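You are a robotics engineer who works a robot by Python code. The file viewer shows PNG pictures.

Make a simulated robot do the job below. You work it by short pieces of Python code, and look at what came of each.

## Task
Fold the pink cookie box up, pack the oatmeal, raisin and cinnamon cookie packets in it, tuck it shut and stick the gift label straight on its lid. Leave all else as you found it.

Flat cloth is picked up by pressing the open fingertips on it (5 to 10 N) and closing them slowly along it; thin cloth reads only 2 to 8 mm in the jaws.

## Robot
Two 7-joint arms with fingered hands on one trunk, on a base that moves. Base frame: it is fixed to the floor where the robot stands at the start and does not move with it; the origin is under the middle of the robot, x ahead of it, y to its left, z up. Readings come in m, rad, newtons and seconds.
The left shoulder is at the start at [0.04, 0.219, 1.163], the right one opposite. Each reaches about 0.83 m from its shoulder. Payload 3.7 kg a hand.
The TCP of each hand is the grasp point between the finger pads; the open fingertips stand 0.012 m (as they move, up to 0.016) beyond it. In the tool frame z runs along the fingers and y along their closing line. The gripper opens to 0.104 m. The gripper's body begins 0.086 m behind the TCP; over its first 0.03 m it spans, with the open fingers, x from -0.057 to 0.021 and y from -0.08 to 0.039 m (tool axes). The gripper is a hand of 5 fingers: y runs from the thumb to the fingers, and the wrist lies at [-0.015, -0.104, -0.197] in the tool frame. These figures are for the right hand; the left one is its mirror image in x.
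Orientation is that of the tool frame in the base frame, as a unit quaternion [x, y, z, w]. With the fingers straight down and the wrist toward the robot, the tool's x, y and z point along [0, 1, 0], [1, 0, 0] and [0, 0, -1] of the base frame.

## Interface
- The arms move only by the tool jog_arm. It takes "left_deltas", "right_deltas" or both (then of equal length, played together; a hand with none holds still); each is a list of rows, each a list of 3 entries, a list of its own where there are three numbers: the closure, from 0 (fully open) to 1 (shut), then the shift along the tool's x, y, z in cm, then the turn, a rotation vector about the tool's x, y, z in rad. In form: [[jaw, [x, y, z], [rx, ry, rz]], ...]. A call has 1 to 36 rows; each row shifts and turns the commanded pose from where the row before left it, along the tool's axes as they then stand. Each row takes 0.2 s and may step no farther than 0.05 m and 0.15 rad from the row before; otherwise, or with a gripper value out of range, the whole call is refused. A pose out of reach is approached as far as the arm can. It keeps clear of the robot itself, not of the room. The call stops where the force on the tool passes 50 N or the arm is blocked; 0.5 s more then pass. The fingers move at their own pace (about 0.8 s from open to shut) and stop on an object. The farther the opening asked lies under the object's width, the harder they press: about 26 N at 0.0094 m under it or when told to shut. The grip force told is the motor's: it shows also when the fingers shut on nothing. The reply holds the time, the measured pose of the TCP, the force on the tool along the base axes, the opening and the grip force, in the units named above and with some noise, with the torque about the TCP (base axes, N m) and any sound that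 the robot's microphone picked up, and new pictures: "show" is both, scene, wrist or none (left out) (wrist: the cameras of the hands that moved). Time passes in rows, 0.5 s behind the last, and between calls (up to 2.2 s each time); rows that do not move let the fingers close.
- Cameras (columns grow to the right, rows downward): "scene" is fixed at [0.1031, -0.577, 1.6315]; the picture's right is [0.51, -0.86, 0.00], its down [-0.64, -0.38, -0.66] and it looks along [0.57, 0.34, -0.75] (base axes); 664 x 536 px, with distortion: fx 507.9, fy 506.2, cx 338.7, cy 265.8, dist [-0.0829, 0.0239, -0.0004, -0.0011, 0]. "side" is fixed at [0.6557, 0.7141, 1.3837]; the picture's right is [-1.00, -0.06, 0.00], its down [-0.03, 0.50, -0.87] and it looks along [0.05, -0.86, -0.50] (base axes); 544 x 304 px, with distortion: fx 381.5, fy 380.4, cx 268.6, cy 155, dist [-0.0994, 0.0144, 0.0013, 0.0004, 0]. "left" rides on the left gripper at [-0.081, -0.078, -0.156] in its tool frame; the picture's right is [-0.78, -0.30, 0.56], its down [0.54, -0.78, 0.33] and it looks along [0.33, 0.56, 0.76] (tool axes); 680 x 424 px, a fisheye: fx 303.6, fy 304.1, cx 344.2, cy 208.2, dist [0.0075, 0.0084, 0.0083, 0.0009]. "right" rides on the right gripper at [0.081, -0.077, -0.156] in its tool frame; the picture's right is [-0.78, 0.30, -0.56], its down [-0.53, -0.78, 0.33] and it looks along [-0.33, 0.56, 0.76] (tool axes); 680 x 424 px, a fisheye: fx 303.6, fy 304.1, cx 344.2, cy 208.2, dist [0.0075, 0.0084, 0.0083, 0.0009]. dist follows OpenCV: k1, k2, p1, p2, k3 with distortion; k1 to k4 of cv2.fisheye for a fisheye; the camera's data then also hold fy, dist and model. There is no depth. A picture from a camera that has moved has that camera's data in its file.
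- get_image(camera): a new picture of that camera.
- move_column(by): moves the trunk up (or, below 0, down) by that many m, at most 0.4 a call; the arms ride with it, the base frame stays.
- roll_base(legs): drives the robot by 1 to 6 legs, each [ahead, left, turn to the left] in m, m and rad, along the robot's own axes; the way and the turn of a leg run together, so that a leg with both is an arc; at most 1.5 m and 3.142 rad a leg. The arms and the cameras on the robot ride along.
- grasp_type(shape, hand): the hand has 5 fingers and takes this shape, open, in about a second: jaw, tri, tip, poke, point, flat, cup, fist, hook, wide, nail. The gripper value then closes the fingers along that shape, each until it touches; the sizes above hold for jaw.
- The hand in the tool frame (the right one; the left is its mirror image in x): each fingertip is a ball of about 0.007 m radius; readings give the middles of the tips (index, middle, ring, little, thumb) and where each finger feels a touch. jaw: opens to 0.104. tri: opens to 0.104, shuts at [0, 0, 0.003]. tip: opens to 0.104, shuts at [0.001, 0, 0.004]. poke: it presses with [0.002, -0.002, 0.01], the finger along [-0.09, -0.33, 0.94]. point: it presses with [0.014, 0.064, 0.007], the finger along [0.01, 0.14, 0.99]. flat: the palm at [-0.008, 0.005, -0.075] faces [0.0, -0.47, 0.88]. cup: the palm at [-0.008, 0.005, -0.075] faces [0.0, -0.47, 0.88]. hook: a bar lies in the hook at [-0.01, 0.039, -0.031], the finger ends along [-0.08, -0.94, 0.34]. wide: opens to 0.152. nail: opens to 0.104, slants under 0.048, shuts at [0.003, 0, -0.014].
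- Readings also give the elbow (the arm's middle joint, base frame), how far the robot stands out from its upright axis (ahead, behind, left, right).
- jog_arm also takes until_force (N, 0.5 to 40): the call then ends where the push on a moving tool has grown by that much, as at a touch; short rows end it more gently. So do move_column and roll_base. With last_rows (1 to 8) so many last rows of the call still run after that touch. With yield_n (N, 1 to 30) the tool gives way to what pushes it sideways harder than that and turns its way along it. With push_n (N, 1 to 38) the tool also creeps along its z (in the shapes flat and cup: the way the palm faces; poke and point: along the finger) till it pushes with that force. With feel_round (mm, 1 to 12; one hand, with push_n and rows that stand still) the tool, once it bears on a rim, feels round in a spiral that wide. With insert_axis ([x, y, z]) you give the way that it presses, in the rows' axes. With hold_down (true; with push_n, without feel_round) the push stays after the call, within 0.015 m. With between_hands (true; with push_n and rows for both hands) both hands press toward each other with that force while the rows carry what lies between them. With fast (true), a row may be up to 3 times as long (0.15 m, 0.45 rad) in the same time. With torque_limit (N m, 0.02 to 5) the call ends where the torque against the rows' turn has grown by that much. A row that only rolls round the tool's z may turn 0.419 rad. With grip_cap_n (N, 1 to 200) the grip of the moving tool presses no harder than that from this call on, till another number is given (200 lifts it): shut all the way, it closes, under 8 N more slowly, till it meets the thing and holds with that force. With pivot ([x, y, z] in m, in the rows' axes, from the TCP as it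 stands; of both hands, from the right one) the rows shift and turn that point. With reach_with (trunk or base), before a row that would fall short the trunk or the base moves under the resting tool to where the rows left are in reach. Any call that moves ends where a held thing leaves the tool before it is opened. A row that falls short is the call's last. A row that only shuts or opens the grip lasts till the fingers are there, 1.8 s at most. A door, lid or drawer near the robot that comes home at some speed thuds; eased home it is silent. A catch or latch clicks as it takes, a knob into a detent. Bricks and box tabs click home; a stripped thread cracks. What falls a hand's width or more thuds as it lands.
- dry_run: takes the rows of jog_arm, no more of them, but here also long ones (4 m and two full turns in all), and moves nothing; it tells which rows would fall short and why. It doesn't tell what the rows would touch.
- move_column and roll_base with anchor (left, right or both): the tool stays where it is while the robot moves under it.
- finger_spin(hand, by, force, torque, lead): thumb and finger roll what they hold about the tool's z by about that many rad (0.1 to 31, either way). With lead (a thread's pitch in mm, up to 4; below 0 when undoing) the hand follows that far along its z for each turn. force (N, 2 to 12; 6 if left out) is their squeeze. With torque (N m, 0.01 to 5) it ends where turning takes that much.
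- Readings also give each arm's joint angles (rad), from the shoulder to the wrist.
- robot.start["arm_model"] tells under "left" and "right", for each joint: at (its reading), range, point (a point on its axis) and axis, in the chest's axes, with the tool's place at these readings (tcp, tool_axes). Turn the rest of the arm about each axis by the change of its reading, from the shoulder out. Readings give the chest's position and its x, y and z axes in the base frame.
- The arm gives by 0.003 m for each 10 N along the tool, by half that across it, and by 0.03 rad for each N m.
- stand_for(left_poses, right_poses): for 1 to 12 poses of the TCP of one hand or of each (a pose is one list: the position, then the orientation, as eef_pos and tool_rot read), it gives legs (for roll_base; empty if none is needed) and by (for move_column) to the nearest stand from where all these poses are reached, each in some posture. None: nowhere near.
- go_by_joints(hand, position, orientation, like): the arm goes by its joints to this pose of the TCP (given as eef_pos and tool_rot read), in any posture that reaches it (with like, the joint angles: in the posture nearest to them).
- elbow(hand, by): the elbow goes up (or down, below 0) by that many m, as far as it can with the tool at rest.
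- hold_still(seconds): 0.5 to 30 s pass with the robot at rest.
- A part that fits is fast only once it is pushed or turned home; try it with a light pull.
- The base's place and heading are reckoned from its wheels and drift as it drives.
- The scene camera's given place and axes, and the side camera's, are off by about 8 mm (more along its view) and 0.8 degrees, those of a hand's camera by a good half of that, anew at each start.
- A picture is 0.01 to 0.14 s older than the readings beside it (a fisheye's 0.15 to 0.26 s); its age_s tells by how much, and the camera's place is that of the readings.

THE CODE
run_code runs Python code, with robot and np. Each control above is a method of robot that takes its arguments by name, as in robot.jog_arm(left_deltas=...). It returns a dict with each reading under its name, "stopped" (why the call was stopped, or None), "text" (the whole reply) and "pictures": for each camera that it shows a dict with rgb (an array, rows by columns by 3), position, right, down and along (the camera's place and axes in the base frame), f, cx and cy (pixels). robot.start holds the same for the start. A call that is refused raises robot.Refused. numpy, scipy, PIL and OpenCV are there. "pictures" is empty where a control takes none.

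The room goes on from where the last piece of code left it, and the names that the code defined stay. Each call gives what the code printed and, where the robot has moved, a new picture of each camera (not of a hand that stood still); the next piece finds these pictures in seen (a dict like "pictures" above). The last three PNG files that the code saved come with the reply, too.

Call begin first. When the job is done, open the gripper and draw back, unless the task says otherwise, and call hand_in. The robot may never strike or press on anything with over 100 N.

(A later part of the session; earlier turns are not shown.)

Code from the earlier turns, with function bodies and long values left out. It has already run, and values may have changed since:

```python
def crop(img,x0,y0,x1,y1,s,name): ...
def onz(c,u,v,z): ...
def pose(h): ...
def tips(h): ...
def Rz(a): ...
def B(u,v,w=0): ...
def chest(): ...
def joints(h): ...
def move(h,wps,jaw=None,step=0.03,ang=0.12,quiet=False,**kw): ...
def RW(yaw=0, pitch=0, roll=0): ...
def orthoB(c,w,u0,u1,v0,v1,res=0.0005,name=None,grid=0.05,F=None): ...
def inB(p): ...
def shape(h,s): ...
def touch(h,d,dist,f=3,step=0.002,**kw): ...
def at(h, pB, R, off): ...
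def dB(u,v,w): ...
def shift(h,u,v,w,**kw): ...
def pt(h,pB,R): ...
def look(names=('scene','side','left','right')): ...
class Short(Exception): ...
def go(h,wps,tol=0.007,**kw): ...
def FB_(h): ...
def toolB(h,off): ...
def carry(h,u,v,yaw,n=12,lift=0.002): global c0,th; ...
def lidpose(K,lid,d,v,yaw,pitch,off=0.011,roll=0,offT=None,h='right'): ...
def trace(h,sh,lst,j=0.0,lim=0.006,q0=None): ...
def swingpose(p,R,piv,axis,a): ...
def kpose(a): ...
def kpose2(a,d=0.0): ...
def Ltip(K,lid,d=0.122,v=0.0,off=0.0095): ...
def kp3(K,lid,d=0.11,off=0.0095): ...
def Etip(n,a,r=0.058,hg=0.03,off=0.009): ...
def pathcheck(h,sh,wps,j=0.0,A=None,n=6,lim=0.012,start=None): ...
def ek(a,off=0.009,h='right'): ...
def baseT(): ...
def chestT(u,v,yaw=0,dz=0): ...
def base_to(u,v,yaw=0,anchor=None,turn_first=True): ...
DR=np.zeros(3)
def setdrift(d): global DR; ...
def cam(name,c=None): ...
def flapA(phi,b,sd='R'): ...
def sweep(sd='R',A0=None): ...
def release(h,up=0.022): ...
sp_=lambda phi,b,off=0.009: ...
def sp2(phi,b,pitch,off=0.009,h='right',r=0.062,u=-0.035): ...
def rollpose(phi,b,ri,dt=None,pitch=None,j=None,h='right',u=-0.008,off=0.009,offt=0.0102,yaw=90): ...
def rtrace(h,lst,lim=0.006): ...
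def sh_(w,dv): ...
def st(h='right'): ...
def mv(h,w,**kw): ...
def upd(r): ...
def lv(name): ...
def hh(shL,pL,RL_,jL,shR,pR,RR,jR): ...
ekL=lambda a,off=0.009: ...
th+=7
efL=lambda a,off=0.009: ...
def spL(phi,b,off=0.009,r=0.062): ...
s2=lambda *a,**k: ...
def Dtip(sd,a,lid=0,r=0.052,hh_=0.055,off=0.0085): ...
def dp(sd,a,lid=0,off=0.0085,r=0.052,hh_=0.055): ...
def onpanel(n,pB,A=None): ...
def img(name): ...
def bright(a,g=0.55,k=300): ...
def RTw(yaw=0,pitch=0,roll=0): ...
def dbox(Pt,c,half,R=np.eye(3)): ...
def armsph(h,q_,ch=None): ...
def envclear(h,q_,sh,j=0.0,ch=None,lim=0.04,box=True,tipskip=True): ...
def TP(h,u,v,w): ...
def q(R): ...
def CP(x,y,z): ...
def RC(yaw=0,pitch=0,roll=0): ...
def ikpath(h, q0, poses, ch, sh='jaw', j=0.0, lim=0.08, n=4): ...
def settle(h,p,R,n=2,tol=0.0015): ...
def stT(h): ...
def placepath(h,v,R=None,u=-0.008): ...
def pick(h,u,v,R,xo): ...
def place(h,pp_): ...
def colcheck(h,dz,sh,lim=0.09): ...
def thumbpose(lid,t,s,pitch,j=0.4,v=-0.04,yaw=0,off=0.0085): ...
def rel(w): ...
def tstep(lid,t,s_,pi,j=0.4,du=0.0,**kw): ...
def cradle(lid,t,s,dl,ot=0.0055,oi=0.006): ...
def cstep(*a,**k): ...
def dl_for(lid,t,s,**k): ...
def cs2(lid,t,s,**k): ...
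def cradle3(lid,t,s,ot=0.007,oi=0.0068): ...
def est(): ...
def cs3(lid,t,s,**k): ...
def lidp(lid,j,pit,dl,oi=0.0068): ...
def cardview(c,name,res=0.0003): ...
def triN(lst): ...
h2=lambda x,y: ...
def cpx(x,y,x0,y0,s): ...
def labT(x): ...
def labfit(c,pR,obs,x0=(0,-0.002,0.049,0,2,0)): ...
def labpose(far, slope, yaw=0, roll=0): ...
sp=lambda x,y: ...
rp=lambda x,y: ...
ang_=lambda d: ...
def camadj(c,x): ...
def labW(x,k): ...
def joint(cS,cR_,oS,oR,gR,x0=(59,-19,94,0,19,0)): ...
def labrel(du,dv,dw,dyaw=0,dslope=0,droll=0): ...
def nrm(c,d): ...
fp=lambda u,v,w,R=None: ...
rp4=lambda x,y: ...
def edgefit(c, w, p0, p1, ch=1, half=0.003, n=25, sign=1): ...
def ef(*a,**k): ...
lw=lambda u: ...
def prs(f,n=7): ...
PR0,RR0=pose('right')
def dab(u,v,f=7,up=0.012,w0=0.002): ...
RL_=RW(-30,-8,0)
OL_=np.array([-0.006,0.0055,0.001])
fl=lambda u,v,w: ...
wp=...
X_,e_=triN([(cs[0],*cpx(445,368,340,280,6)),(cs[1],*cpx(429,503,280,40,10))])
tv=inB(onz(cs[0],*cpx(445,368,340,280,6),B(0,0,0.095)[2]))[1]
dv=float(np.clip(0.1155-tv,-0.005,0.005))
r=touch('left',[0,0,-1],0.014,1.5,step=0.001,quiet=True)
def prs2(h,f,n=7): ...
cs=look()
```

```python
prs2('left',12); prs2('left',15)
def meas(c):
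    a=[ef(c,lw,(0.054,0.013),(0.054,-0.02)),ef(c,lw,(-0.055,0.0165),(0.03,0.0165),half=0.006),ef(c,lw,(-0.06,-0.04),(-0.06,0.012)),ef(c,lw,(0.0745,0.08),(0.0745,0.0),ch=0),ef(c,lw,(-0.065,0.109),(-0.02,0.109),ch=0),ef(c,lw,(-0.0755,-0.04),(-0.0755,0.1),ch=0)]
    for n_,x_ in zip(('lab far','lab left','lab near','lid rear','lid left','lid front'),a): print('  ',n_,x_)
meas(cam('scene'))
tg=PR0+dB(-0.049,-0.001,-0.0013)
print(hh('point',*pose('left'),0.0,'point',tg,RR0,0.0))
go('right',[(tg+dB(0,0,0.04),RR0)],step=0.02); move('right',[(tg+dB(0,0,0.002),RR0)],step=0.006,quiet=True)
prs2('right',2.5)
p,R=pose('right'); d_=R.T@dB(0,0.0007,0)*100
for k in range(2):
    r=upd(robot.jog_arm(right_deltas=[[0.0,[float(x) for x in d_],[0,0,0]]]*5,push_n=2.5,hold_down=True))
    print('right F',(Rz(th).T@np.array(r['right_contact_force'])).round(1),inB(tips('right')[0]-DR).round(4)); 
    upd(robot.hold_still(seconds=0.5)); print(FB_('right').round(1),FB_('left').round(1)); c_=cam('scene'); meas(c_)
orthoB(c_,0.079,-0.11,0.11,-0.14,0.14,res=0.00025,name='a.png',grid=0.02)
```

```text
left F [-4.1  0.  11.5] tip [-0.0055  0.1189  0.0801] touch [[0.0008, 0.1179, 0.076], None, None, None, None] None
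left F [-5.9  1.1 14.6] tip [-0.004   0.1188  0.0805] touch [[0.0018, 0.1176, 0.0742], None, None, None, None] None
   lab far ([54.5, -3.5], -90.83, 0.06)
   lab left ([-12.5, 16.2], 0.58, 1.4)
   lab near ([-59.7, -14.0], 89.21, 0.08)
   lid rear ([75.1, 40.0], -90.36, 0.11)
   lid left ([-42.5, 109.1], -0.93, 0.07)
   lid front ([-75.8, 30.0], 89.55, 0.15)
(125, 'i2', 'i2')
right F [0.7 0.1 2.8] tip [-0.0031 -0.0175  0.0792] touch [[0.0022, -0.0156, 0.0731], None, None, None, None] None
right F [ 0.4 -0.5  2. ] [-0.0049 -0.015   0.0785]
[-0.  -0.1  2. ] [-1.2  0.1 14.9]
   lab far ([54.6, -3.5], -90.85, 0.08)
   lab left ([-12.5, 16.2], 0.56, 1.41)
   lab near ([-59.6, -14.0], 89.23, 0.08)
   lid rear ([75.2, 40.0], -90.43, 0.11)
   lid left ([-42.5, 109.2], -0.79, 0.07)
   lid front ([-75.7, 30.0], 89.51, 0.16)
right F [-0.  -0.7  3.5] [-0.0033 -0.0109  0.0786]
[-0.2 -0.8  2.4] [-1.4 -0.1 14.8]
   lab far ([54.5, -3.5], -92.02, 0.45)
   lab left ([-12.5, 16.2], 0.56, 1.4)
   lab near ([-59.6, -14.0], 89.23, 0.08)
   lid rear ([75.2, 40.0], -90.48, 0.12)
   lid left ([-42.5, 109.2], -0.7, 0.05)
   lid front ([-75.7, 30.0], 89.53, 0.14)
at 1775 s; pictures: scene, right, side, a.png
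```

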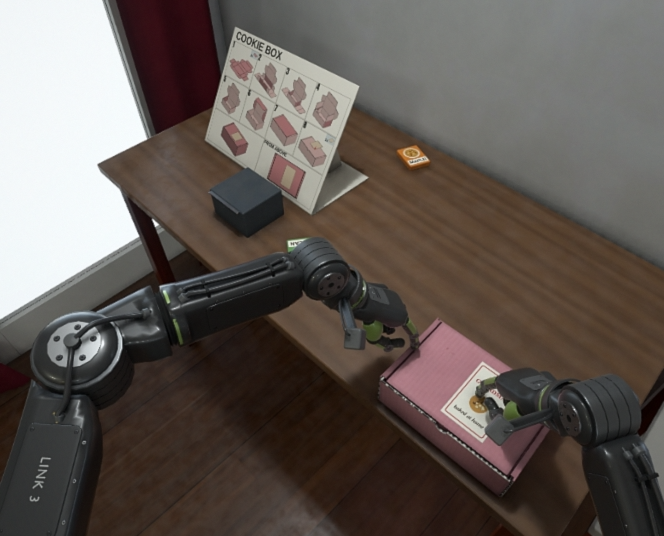

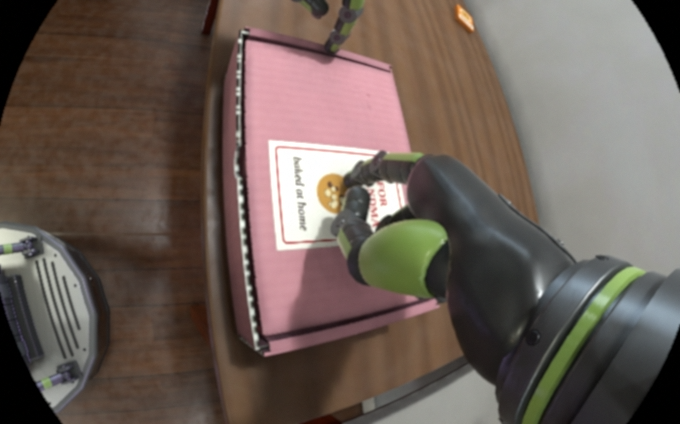

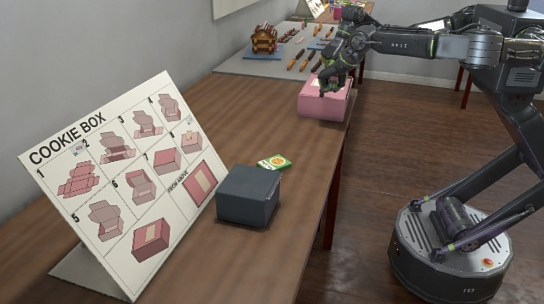

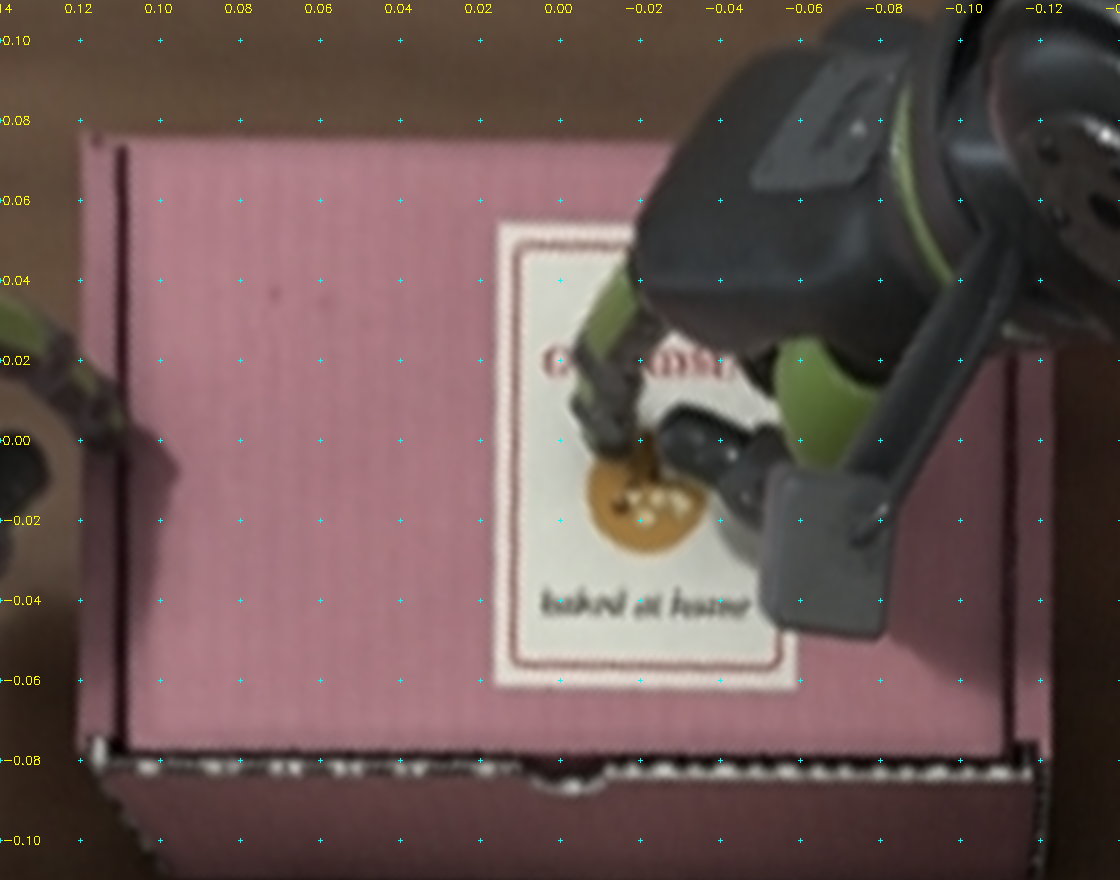

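```python
def rub(u,v,f=10,step=0.005):
    p,R=pose('right'); t_=inB(tips('right')[0]-DR)+[0.001,-0.003,0]; du,dv=u-t_[0],v-t_[1]
    n=int(np.clip(np.ceil(np.hypot(du,dv)/step),1,34)); d_=R.T@dB(du,dv,du*0.027)*100/n
    r=upd(robot.jog_arm(right_deltas=[[0.0,[float(x) for x in d_],[0,0,0]]]*n,push_n=f,hold_down=True))
    print((u,v),'F',(Rz(th).T@np.array(r['right_contact_force'])).round(1),'L',(Rz(th).T@np.array(r['left_contact_force'])).round(1),(inB(tips('right')[0]-DR)+[0.001,-0.003,0]).round(4),r['stopped'])
prs2('right',10)
rub(-0.004,-0.0215); rub(0.044,-0.0215)
c_=look(('scene',))[0]; meas(c_)
orthoB(c_,0.079,-0.11,0.11,-0.14,0.14,res=0.00025,name='a.png',grid=0.02)
```

```text
right F [-0.9 -0.4  9.2] tip [-0.0024 -0.0094  0.0794] touch [[0.0025, -0.0066, 0.0722], None, None, None, None] None
(-0.004, -0.0215) F [0.3 1.8 6.5] L [-0.4  0.1 14.1] [-0.0021 -0.0148  0.0783] None
(0.044, -0.0215) F [-4.4 -1.4 11. ] L [ 0.5  0.5 14.5] [ 0.0383 -0.0292  0.0796] None
   lab far ([54.5, -3.5], -89.82, 1.17)
   lab left ([-12.5, 15.9], 1.16, 1.62)
   lab near ([-62.1, -14.0], 90.59, 0.59)
   lid rear ([76.8, 40.0], -90.08, 0.1)
   lid left ([-42.5, 109.1], -0.83, 0.08)
   lid front ([-74.6, 30.0], 89.6, 0.69)
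at 1782 s; pictures: scene, right, left, side, a.png
```

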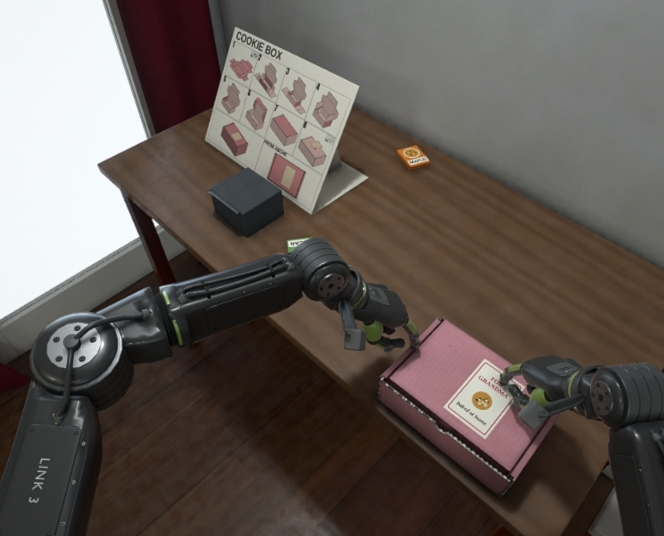

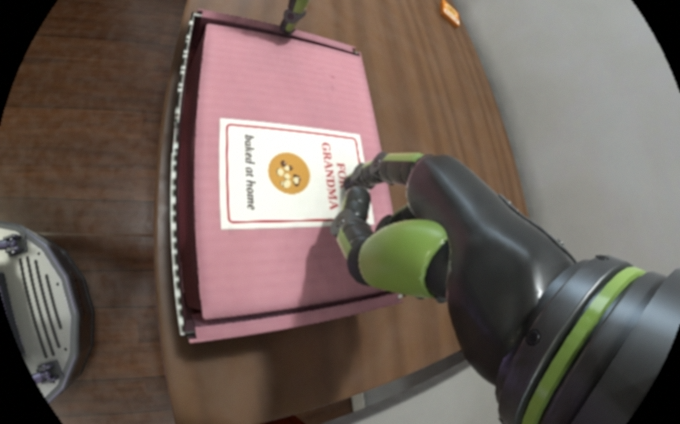

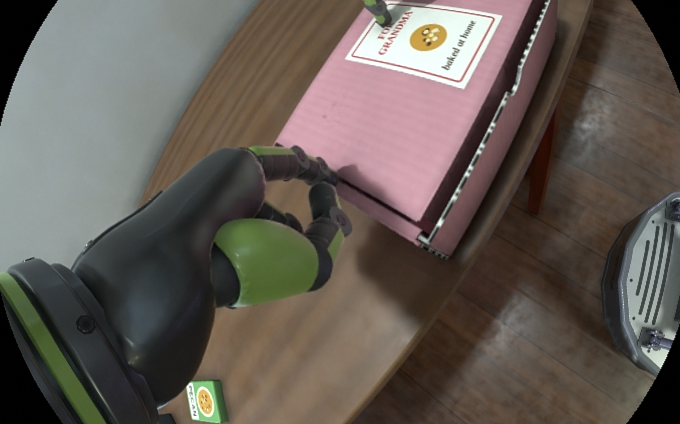

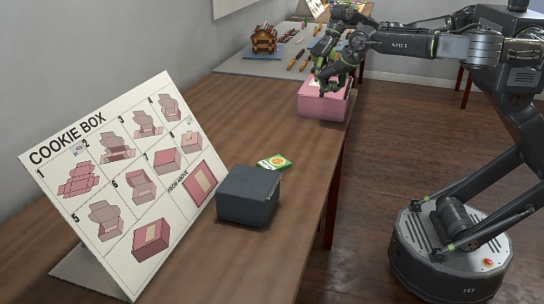

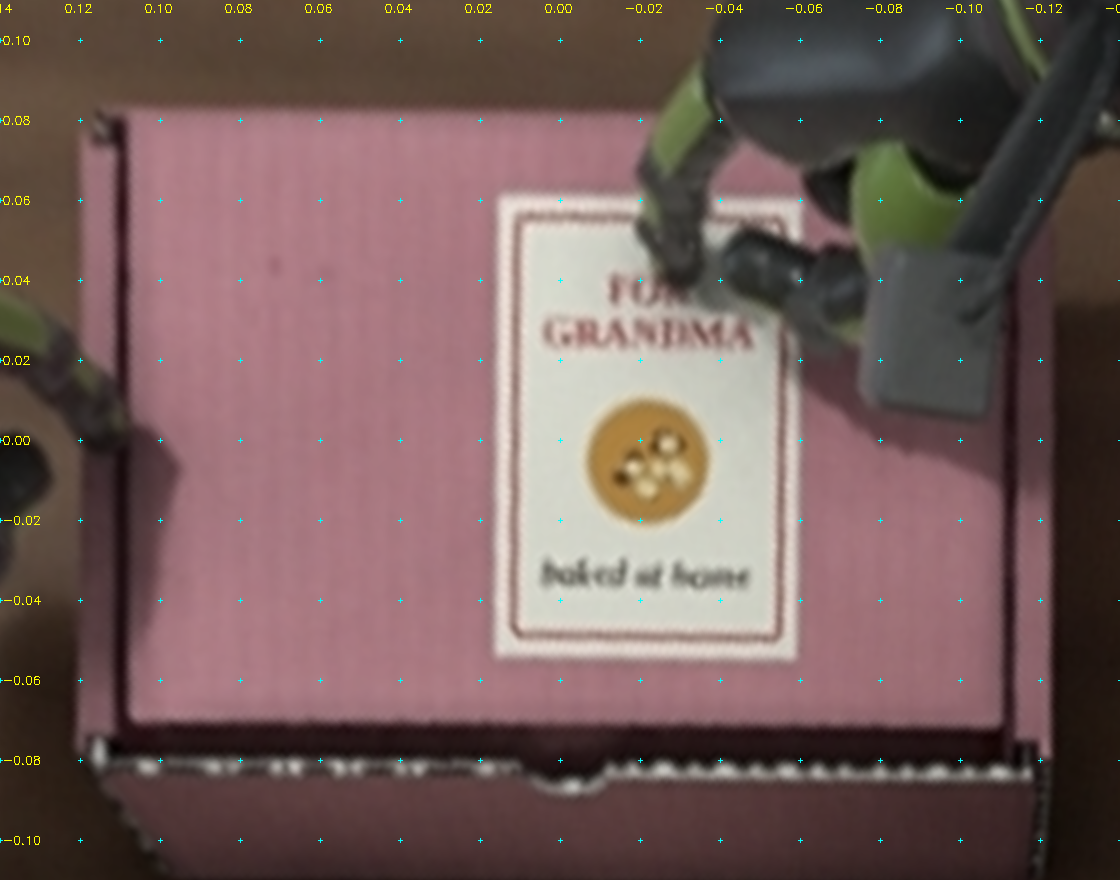

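```python
def lidpos(c):
    a=ef(c,lw,(0.078,0.09),(0.078,0.03),ch=0,half=0.008); b=ef(c,lw,(-0.073,0.02),(-0.073,0.1),ch=0,half=0.007); f_=ef(c,0.076,(-0.082,0.1),(-0.082,0.02),ch=1,half=0.004,sign=-1)
    return a,b,f_
def nudge(du,dv=0,f=10,n=4):
    p,R=pose('right'); d_=R.T@dB(du,dv,du*0.027)*100/n
    r=upd(robot.jog_arm(right_deltas=[[0.0,[float(x) for x in d_],[0,0,0]]]*n,push_n=f,hold_down=True))
    F=(Rz(th).T@np.array(r['right_contact_force'])).round(1)
    c=look(('scene',))[0]; lp=lidpos(c); print('F',F,(inB(tips('right')[0]-DR)).round(4),lp); return c,lp
print(lidpos(c_))
for k in range(6):
    c_,lp=nudge(-0.004)
    if lp[0]=='fail' or lp[0][0][0]<75.6: break
orthoB(c_,0.079,-0.11,0.11,-0.14,0.14,res=0.00025,name='a.png',grid=0.02)
```

```text
(([82.6, 60.0], -90.48, 0.07), ([-68.4, 60.0], 89.79, 0.11), ([-81.1, 60.0], -90.34, 0.64))
F [ 0.7 -2.5  8.6] [ 0.0396 -0.0244  0.0787] (([82.6, 60.0], -90.51, 0.08), ([-68.4, 60.0], 89.8, 0.11), ([-81.1, 60.0], -90.3, 0.65))
F [ 2.5 -0.3  9.4] [ 0.0336 -0.0259  0.079 ] (([78.0, 60.0], -90.46, 0.1), ([-73.2, 60.0], 89.75, 0.14), ([-81.1, 60.0], -90.33, 0.64))
F [3.4 0.1 9.8] [ 0.0311 -0.0258  0.0805] (([75.4, 60.0], -90.47, 0.1), ([-75.2, 60.0], 89.67, 0.13), ([-81.1, 60.0], -90.33, 0.63))
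at 1787 s; pictures: scene, right, side, a.png
```

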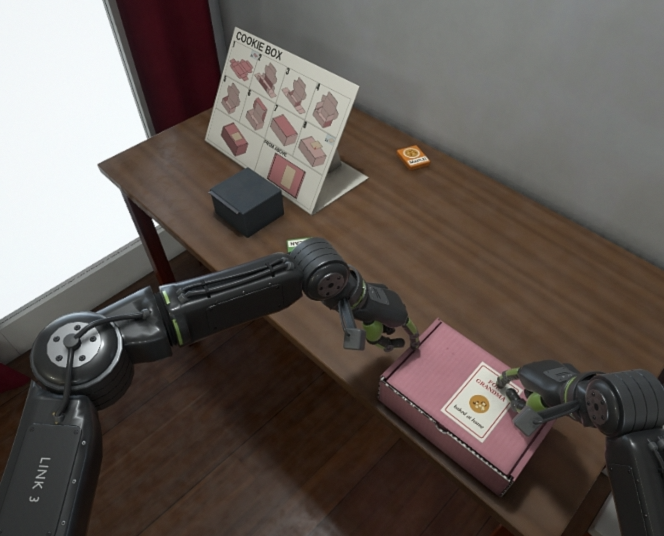

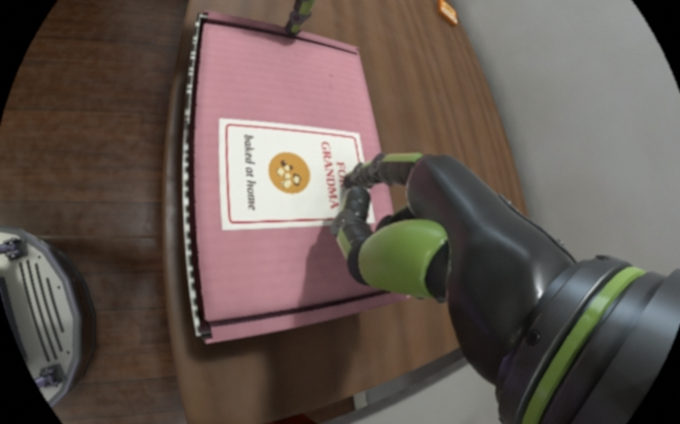

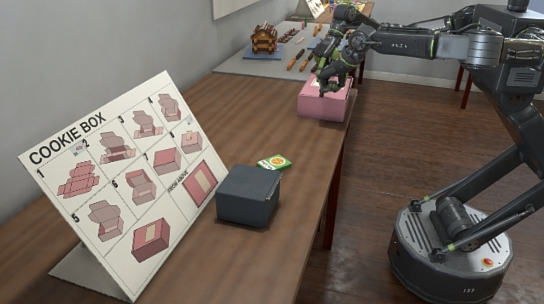

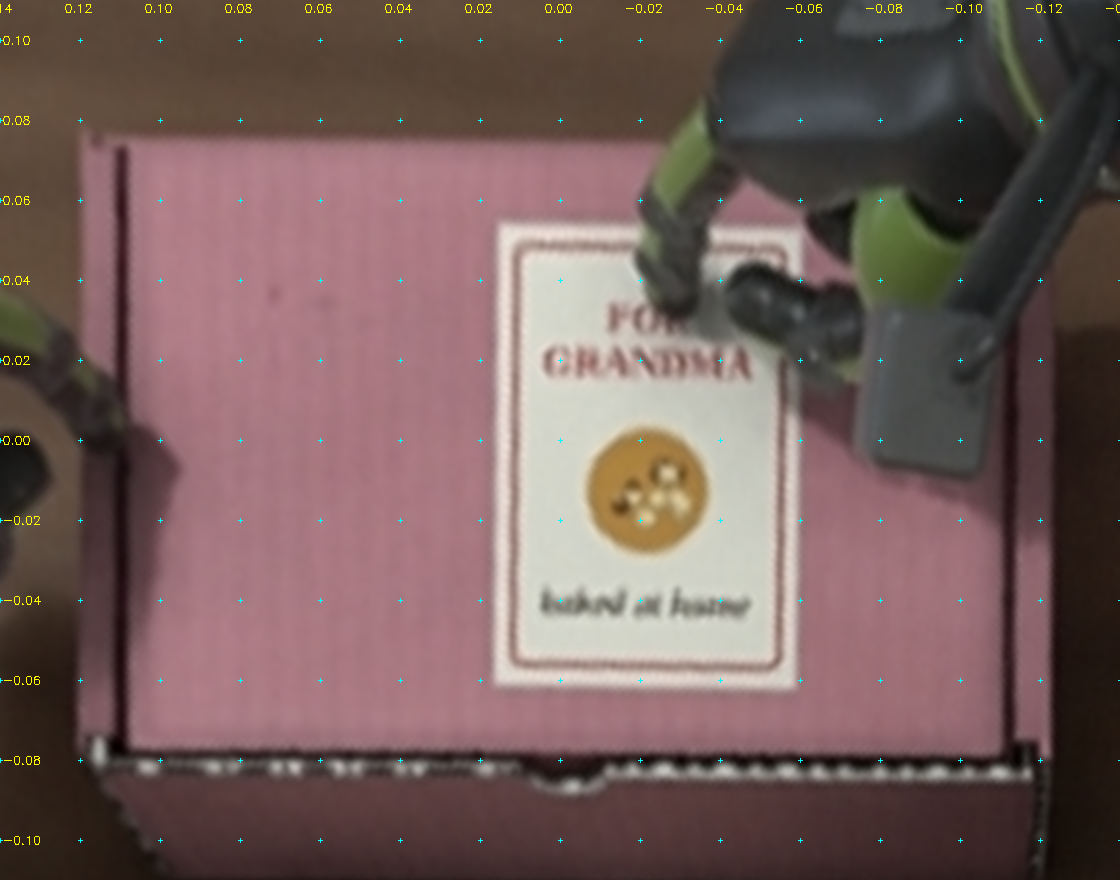

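```python
c_,lp=nudge(-0.006,f=9)
c_,lp=nudge(-0.02,f=9,n=6)
if lp[0]!='fail' and lp[0][0][0]>73 and lp[2][0][0]>-82.5:
    c_,lp=nudge(-0.058,f=9,n=14)
orthoB(c_,0.079,-0.11,0.11,-0.14,0.14,res=0.00025,name='a.png',grid=0.02)
print(FB_('left').round(1))
```

```text
F [ 3.9  0.1 11.1] [ 0.0226 -0.0287  0.0783] (([75.4, 60.0], -90.48, 0.1), ([-75.2, 60.0], 89.68, 0.13), ([-81.2, 60.0], -90.3, 0.61))
F [ 2.1 -0.3  7. ] [ 0.0044 -0.0271  0.079 ] (([75.4, 60.0], -90.45, 0.1), ([-75.2, 60.0], 89.69, 0.14), ([-81.2, 60.0], -90.33, 0.63))
F [ 3.2 -0.6  8.9] [-0.0544 -0.0271  0.0777] (([75.3, 60.0], -90.54, 0.12), ([-75.2, 60.0], 89.69, 0.14), ([-81.2, 60.0], -90.34, 0.61))
[-0.1 -0.4 14.2]
at 1795 s; pictures: scene, right, left, side, a.png
```

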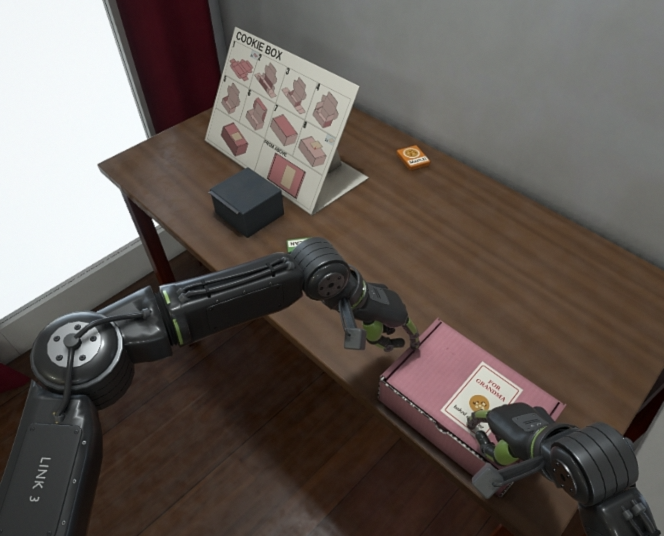

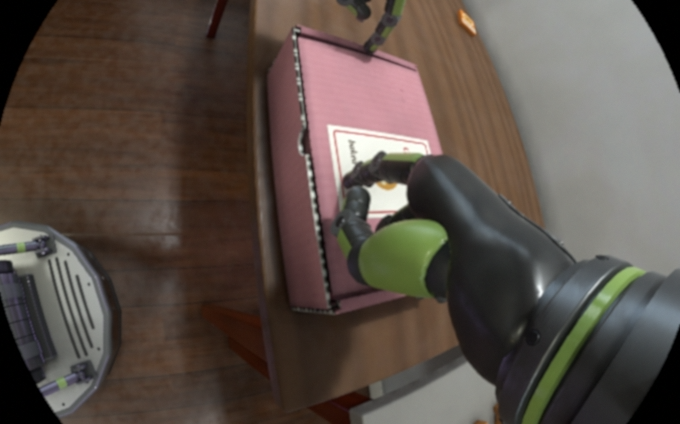

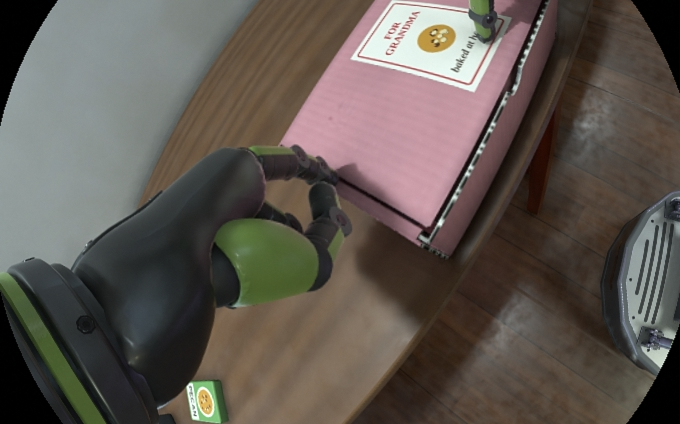

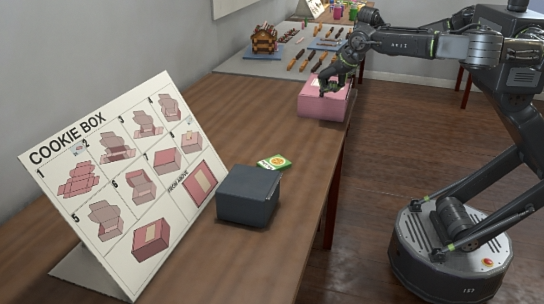

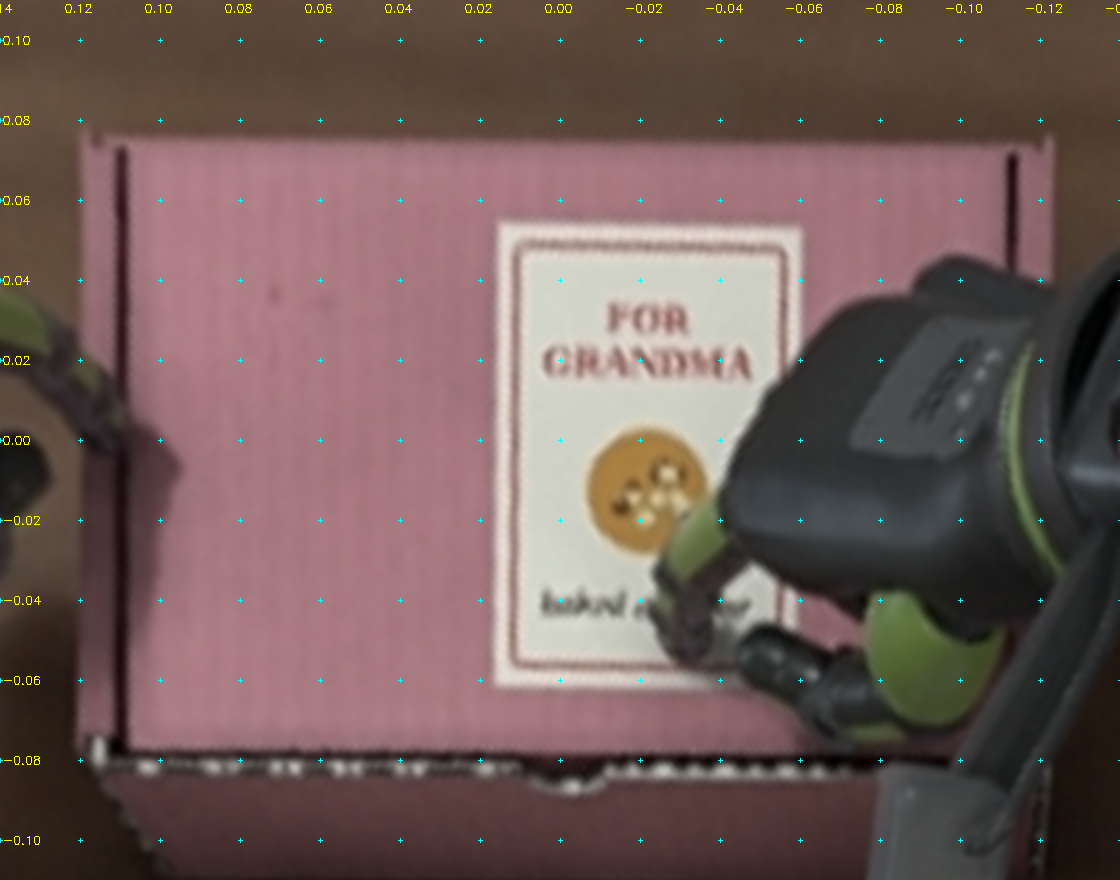

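```python
def stroke(v,f=9):
    p,R=pose('right'); tg=PR0+dB(0.002,v+0.021,0)
    move('right',[(p+dB(0,0,0.014),RR0)],step=0.004,quiet=True)
    if np.linalg.norm(FB_('right'))>1.8: raise Short('loaded')
    move('right',[(tg+dB(0,0,0.010),RR0)],step=0.015,quiet=True); settle('right',tg+dB(0,0,0.010),RR0,n=1,tol=0.002)
    move('right',[(tg+dB(0,0,0.002),RR0)],step=0.003,quiet=True)
    upd(robot.jog_arm(right_deltas=[[0.0,[0,0,0],[0,0,0]]]*6,push_n=f,hold_down=True)); t0_=inB(tips('right')[0]-DR)
    print('start',t0_.round(4),end=' ')
    return nudge(-0.0555-t0_[0],f=f,n=26)
for v_ in (-0.050,-0.038,-0.018,-0.005,0.008):
    c_,lp=stroke(v_)
    if any(x=='fail' for x in lp) or abs(lp[2][0][0]+81.2)>1.5: print('check'); break
orthoB(c_,0.079,-0.11,0.11,-0.14,0.14,res=0.00025,name='a.png',grid=0.02)
print(FB_('left').round(1))
```

```text
start [ 0.0435 -0.0458  0.0795] F [3.9 0.  8.4] [-0.0514 -0.0441  0.0775] (([75.3, 60.0], -90.47, 0.11), ([-75.2, 60.0], 89.7, 0.14), ([-81.2, 60.0], -90.38, 0.59))
start [ 0.044  -0.0332  0.0789] F [ 4.1 -0.1  8.1] [-0.0517 -0.0351  0.0765] (([75.3, 60.0], -90.52, 0.12), ([-75.2, 60.0], 89.67, 0.14), ([-81.2, 60.0], -90.41, 0.61))
start [ 0.0429 -0.0167  0.0804] F [2.5 0.  9. ] [-0.0529 -0.0125  0.0764] (([75.3, 60.0], -90.52, 0.11), ([-75.2, 60.0], 89.65, 0.14), ([-81.2, 60.0], -90.43, 0.63))
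start [ 0.0454 -0.0012  0.0805] F [2.  0.7 7. ] [-0.0552  0.0006  0.0772] (([75.3, 60.0], -90.64, 0.1), ([-75.3, 60.0], 89.57, 0.14), ([-81.3, 60.0], -90.5, 0.67))
start [0.044  0.0116 0.0794] F [3.6 1.4 9.2] [-0.0508  0.0137  0.077 ] (([75.3, 60.0], -90.61, 0.08), ([-75.3, 60.0], 89.53, 0.13), ([-81.3, 60.0], -90.52, 0.66))
[-1.7  0.9 15.8]
at 1859 s; pictures: scene, right, side, a.png
```

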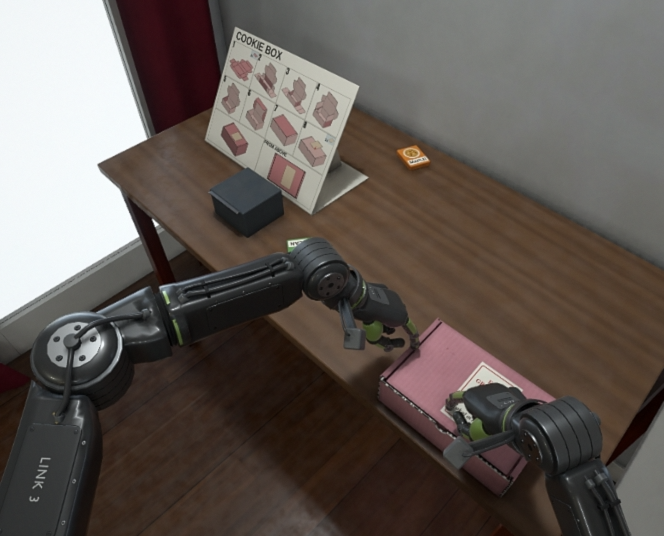

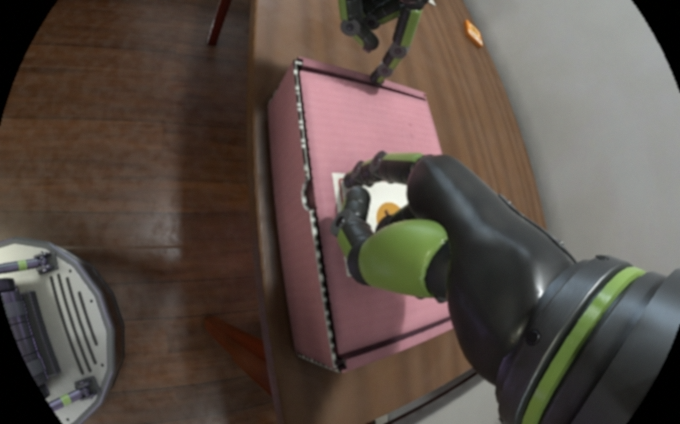

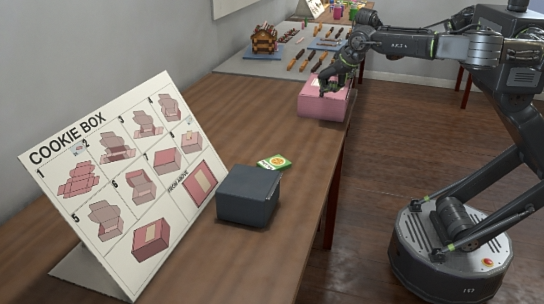

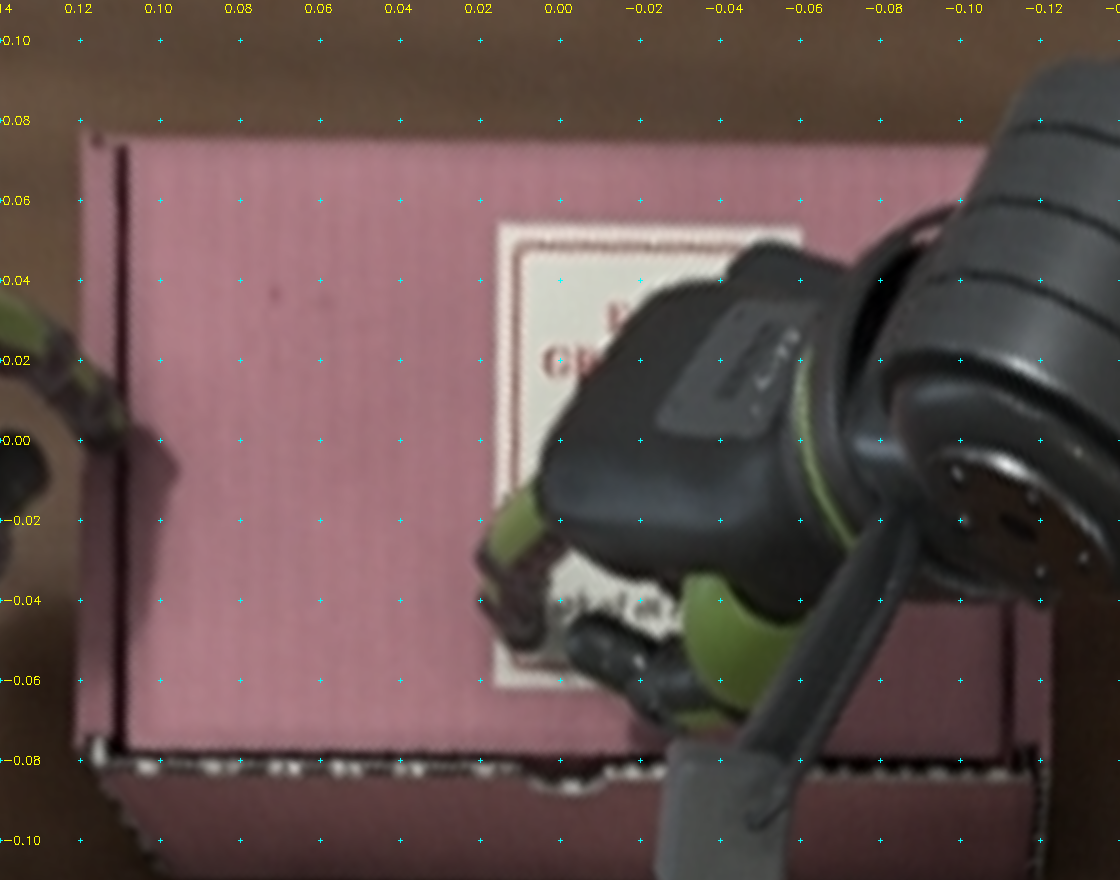

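```python
release('right',0.02)
tg=PR0+dB(-0.045,-0.1175+0.021,0.016)
go('right',[(tg+dB(0,0,0.005),RR0)],step=0.015); print(settle('right',tg,RR0,tol=0.001)); print(inB(tips('right')[0]-DR).round(4))
cs=look()
crop(cs[0]['rgb'],470,370,610,500,7,'a.png')
crop(cs[3]['rgb'],230,100,430,260,5,'b.png')
crop(cs[1]['rgb'],280,30,380,120,10,'c.png')
```

```text
released right [-0.17  0.21  0.21] [-0.0552 -0.0499  0.0982]
[-0.0018 -0.0011 -0.0008]
[-0.005 -0.115  0.093]
at 1865 s; pictures: scene, right, side, a.png, b.png, c.png
```

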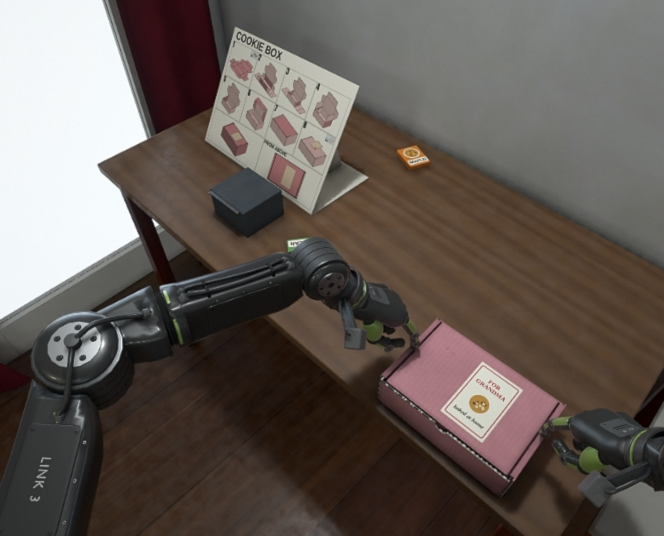

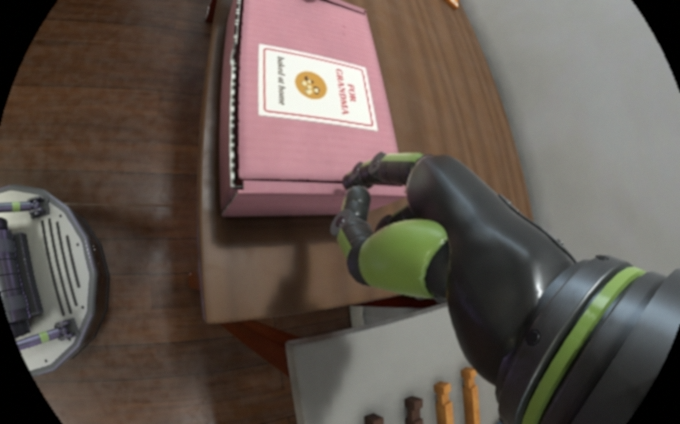

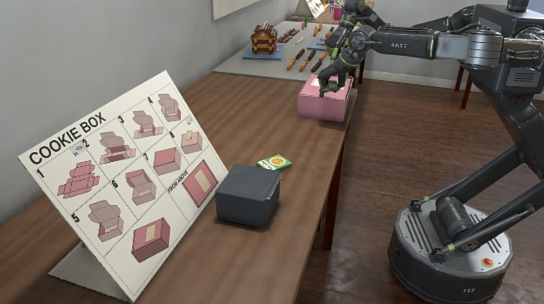

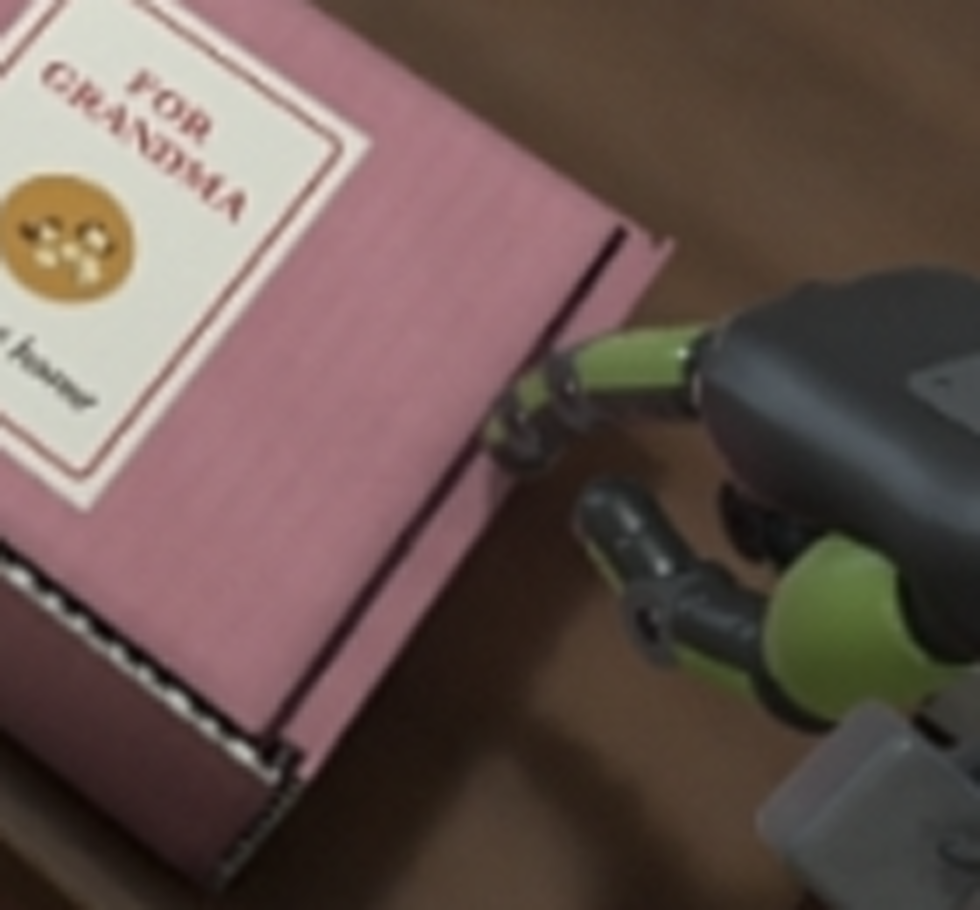

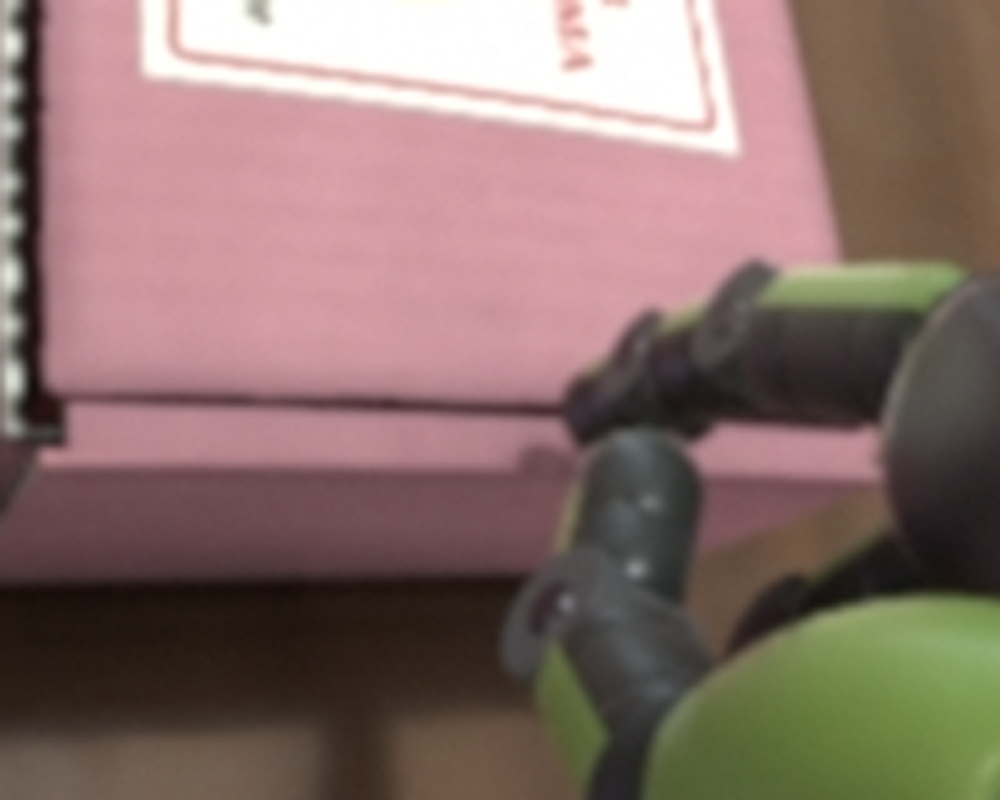

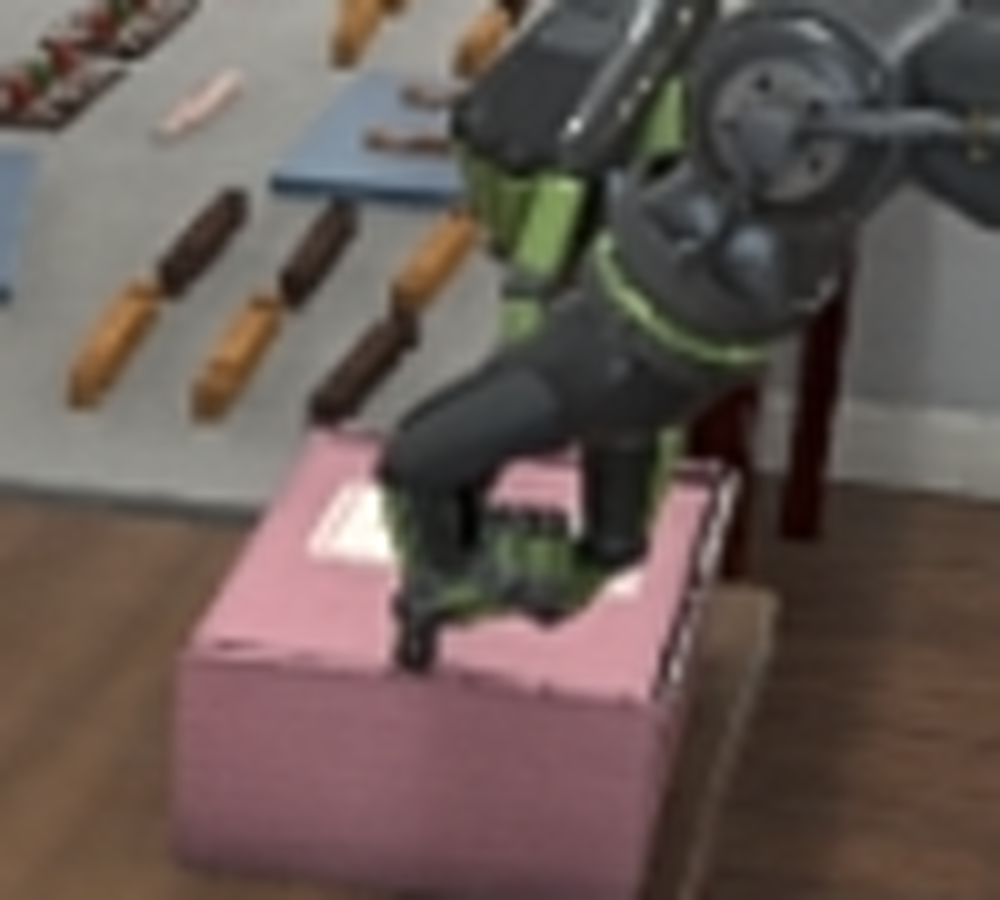

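```python
tv=inB(onz(cs[0],*cpx(518,443,470,370,7),B(0,0,0.095)[2])); print(tv.round(4))
shift('right',0,float(np.clip(-0.1185-tv[1],-0.003,0.003)),-0.005,step=0.003,quiet=True)
r=touch('right',[0,0,-1],0.012,1.5,step=0.001,quiet=True); print(r['stopped'])
prs2('right',4); prs2('right',9)
c_=cam('scene'); crop(c_['rgb'],470,370,610,500,7,'a.png')
t_=inB(tips('right')[0]-DR)
if t_[2]>0.0765: prs2('right',15)
cs=look(); crop(cs[0]['rgb'],470,370,610,500,7,'b.png'); print(lidpos(cs[0]))
release('right',0.024); release('left',0.024)
c_=look(('scene',))[0]; print(lidpos(c_))
orthoB(c_,0.079,-0.11,0.11,-0.14,0.14,res=0.00025,name='c.png',grid=0.02)
```

```text
[ 0.0015 -0.1191  0.095 ]
  !! stopped in row 10 (right hand): the force on the tool changed by as much as was asked; the commanded pose now lies on the row's line, as far along as the tool got
stopped in row 10 (right hand): the force on the tool changed by as much as was asked; the commanded pose now lies on the row's line, as far along as the tool got
right F [ 0.1 -0.6  4. ] tip [-0.0037 -0.1145  0.0804] touch [[-0.0032, -0.1132, 0.0749], None, None, None, None] None
right F [ 0.1 -0.5  8.5] tip [-0.0041 -0.1128  0.0796] touch [[-0.0027, -0.1119, 0.076], None, None, None, None] None
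right F [-1.1 -1.5 13.7] tip [-0.0037 -0.1119  0.0779] touch [[-0.0023, -0.1115, 0.0741], None, None, None, None] None
(([75.4, 60.0], -90.64, 0.13), ([-75.1, 60.0], 89.5, 0.13), ([-81.1, 60.0], -90.57, 0.64))
released right [-0.46  0.03 -0.07] [-0.0037 -0.1771  0.0994]
released left [0.4  0.   0.22] [-0.0281  0.1605  0.0996]
(([75.4, 60.0], -90.59, 0.11), ([-75.1, 60.0], 89.51, 0.13), ([-81.1, 60.0], -90.55, 0.61))
at 1882 s; pictures: scene, right, left, side, a.png, b.png, c.png
```

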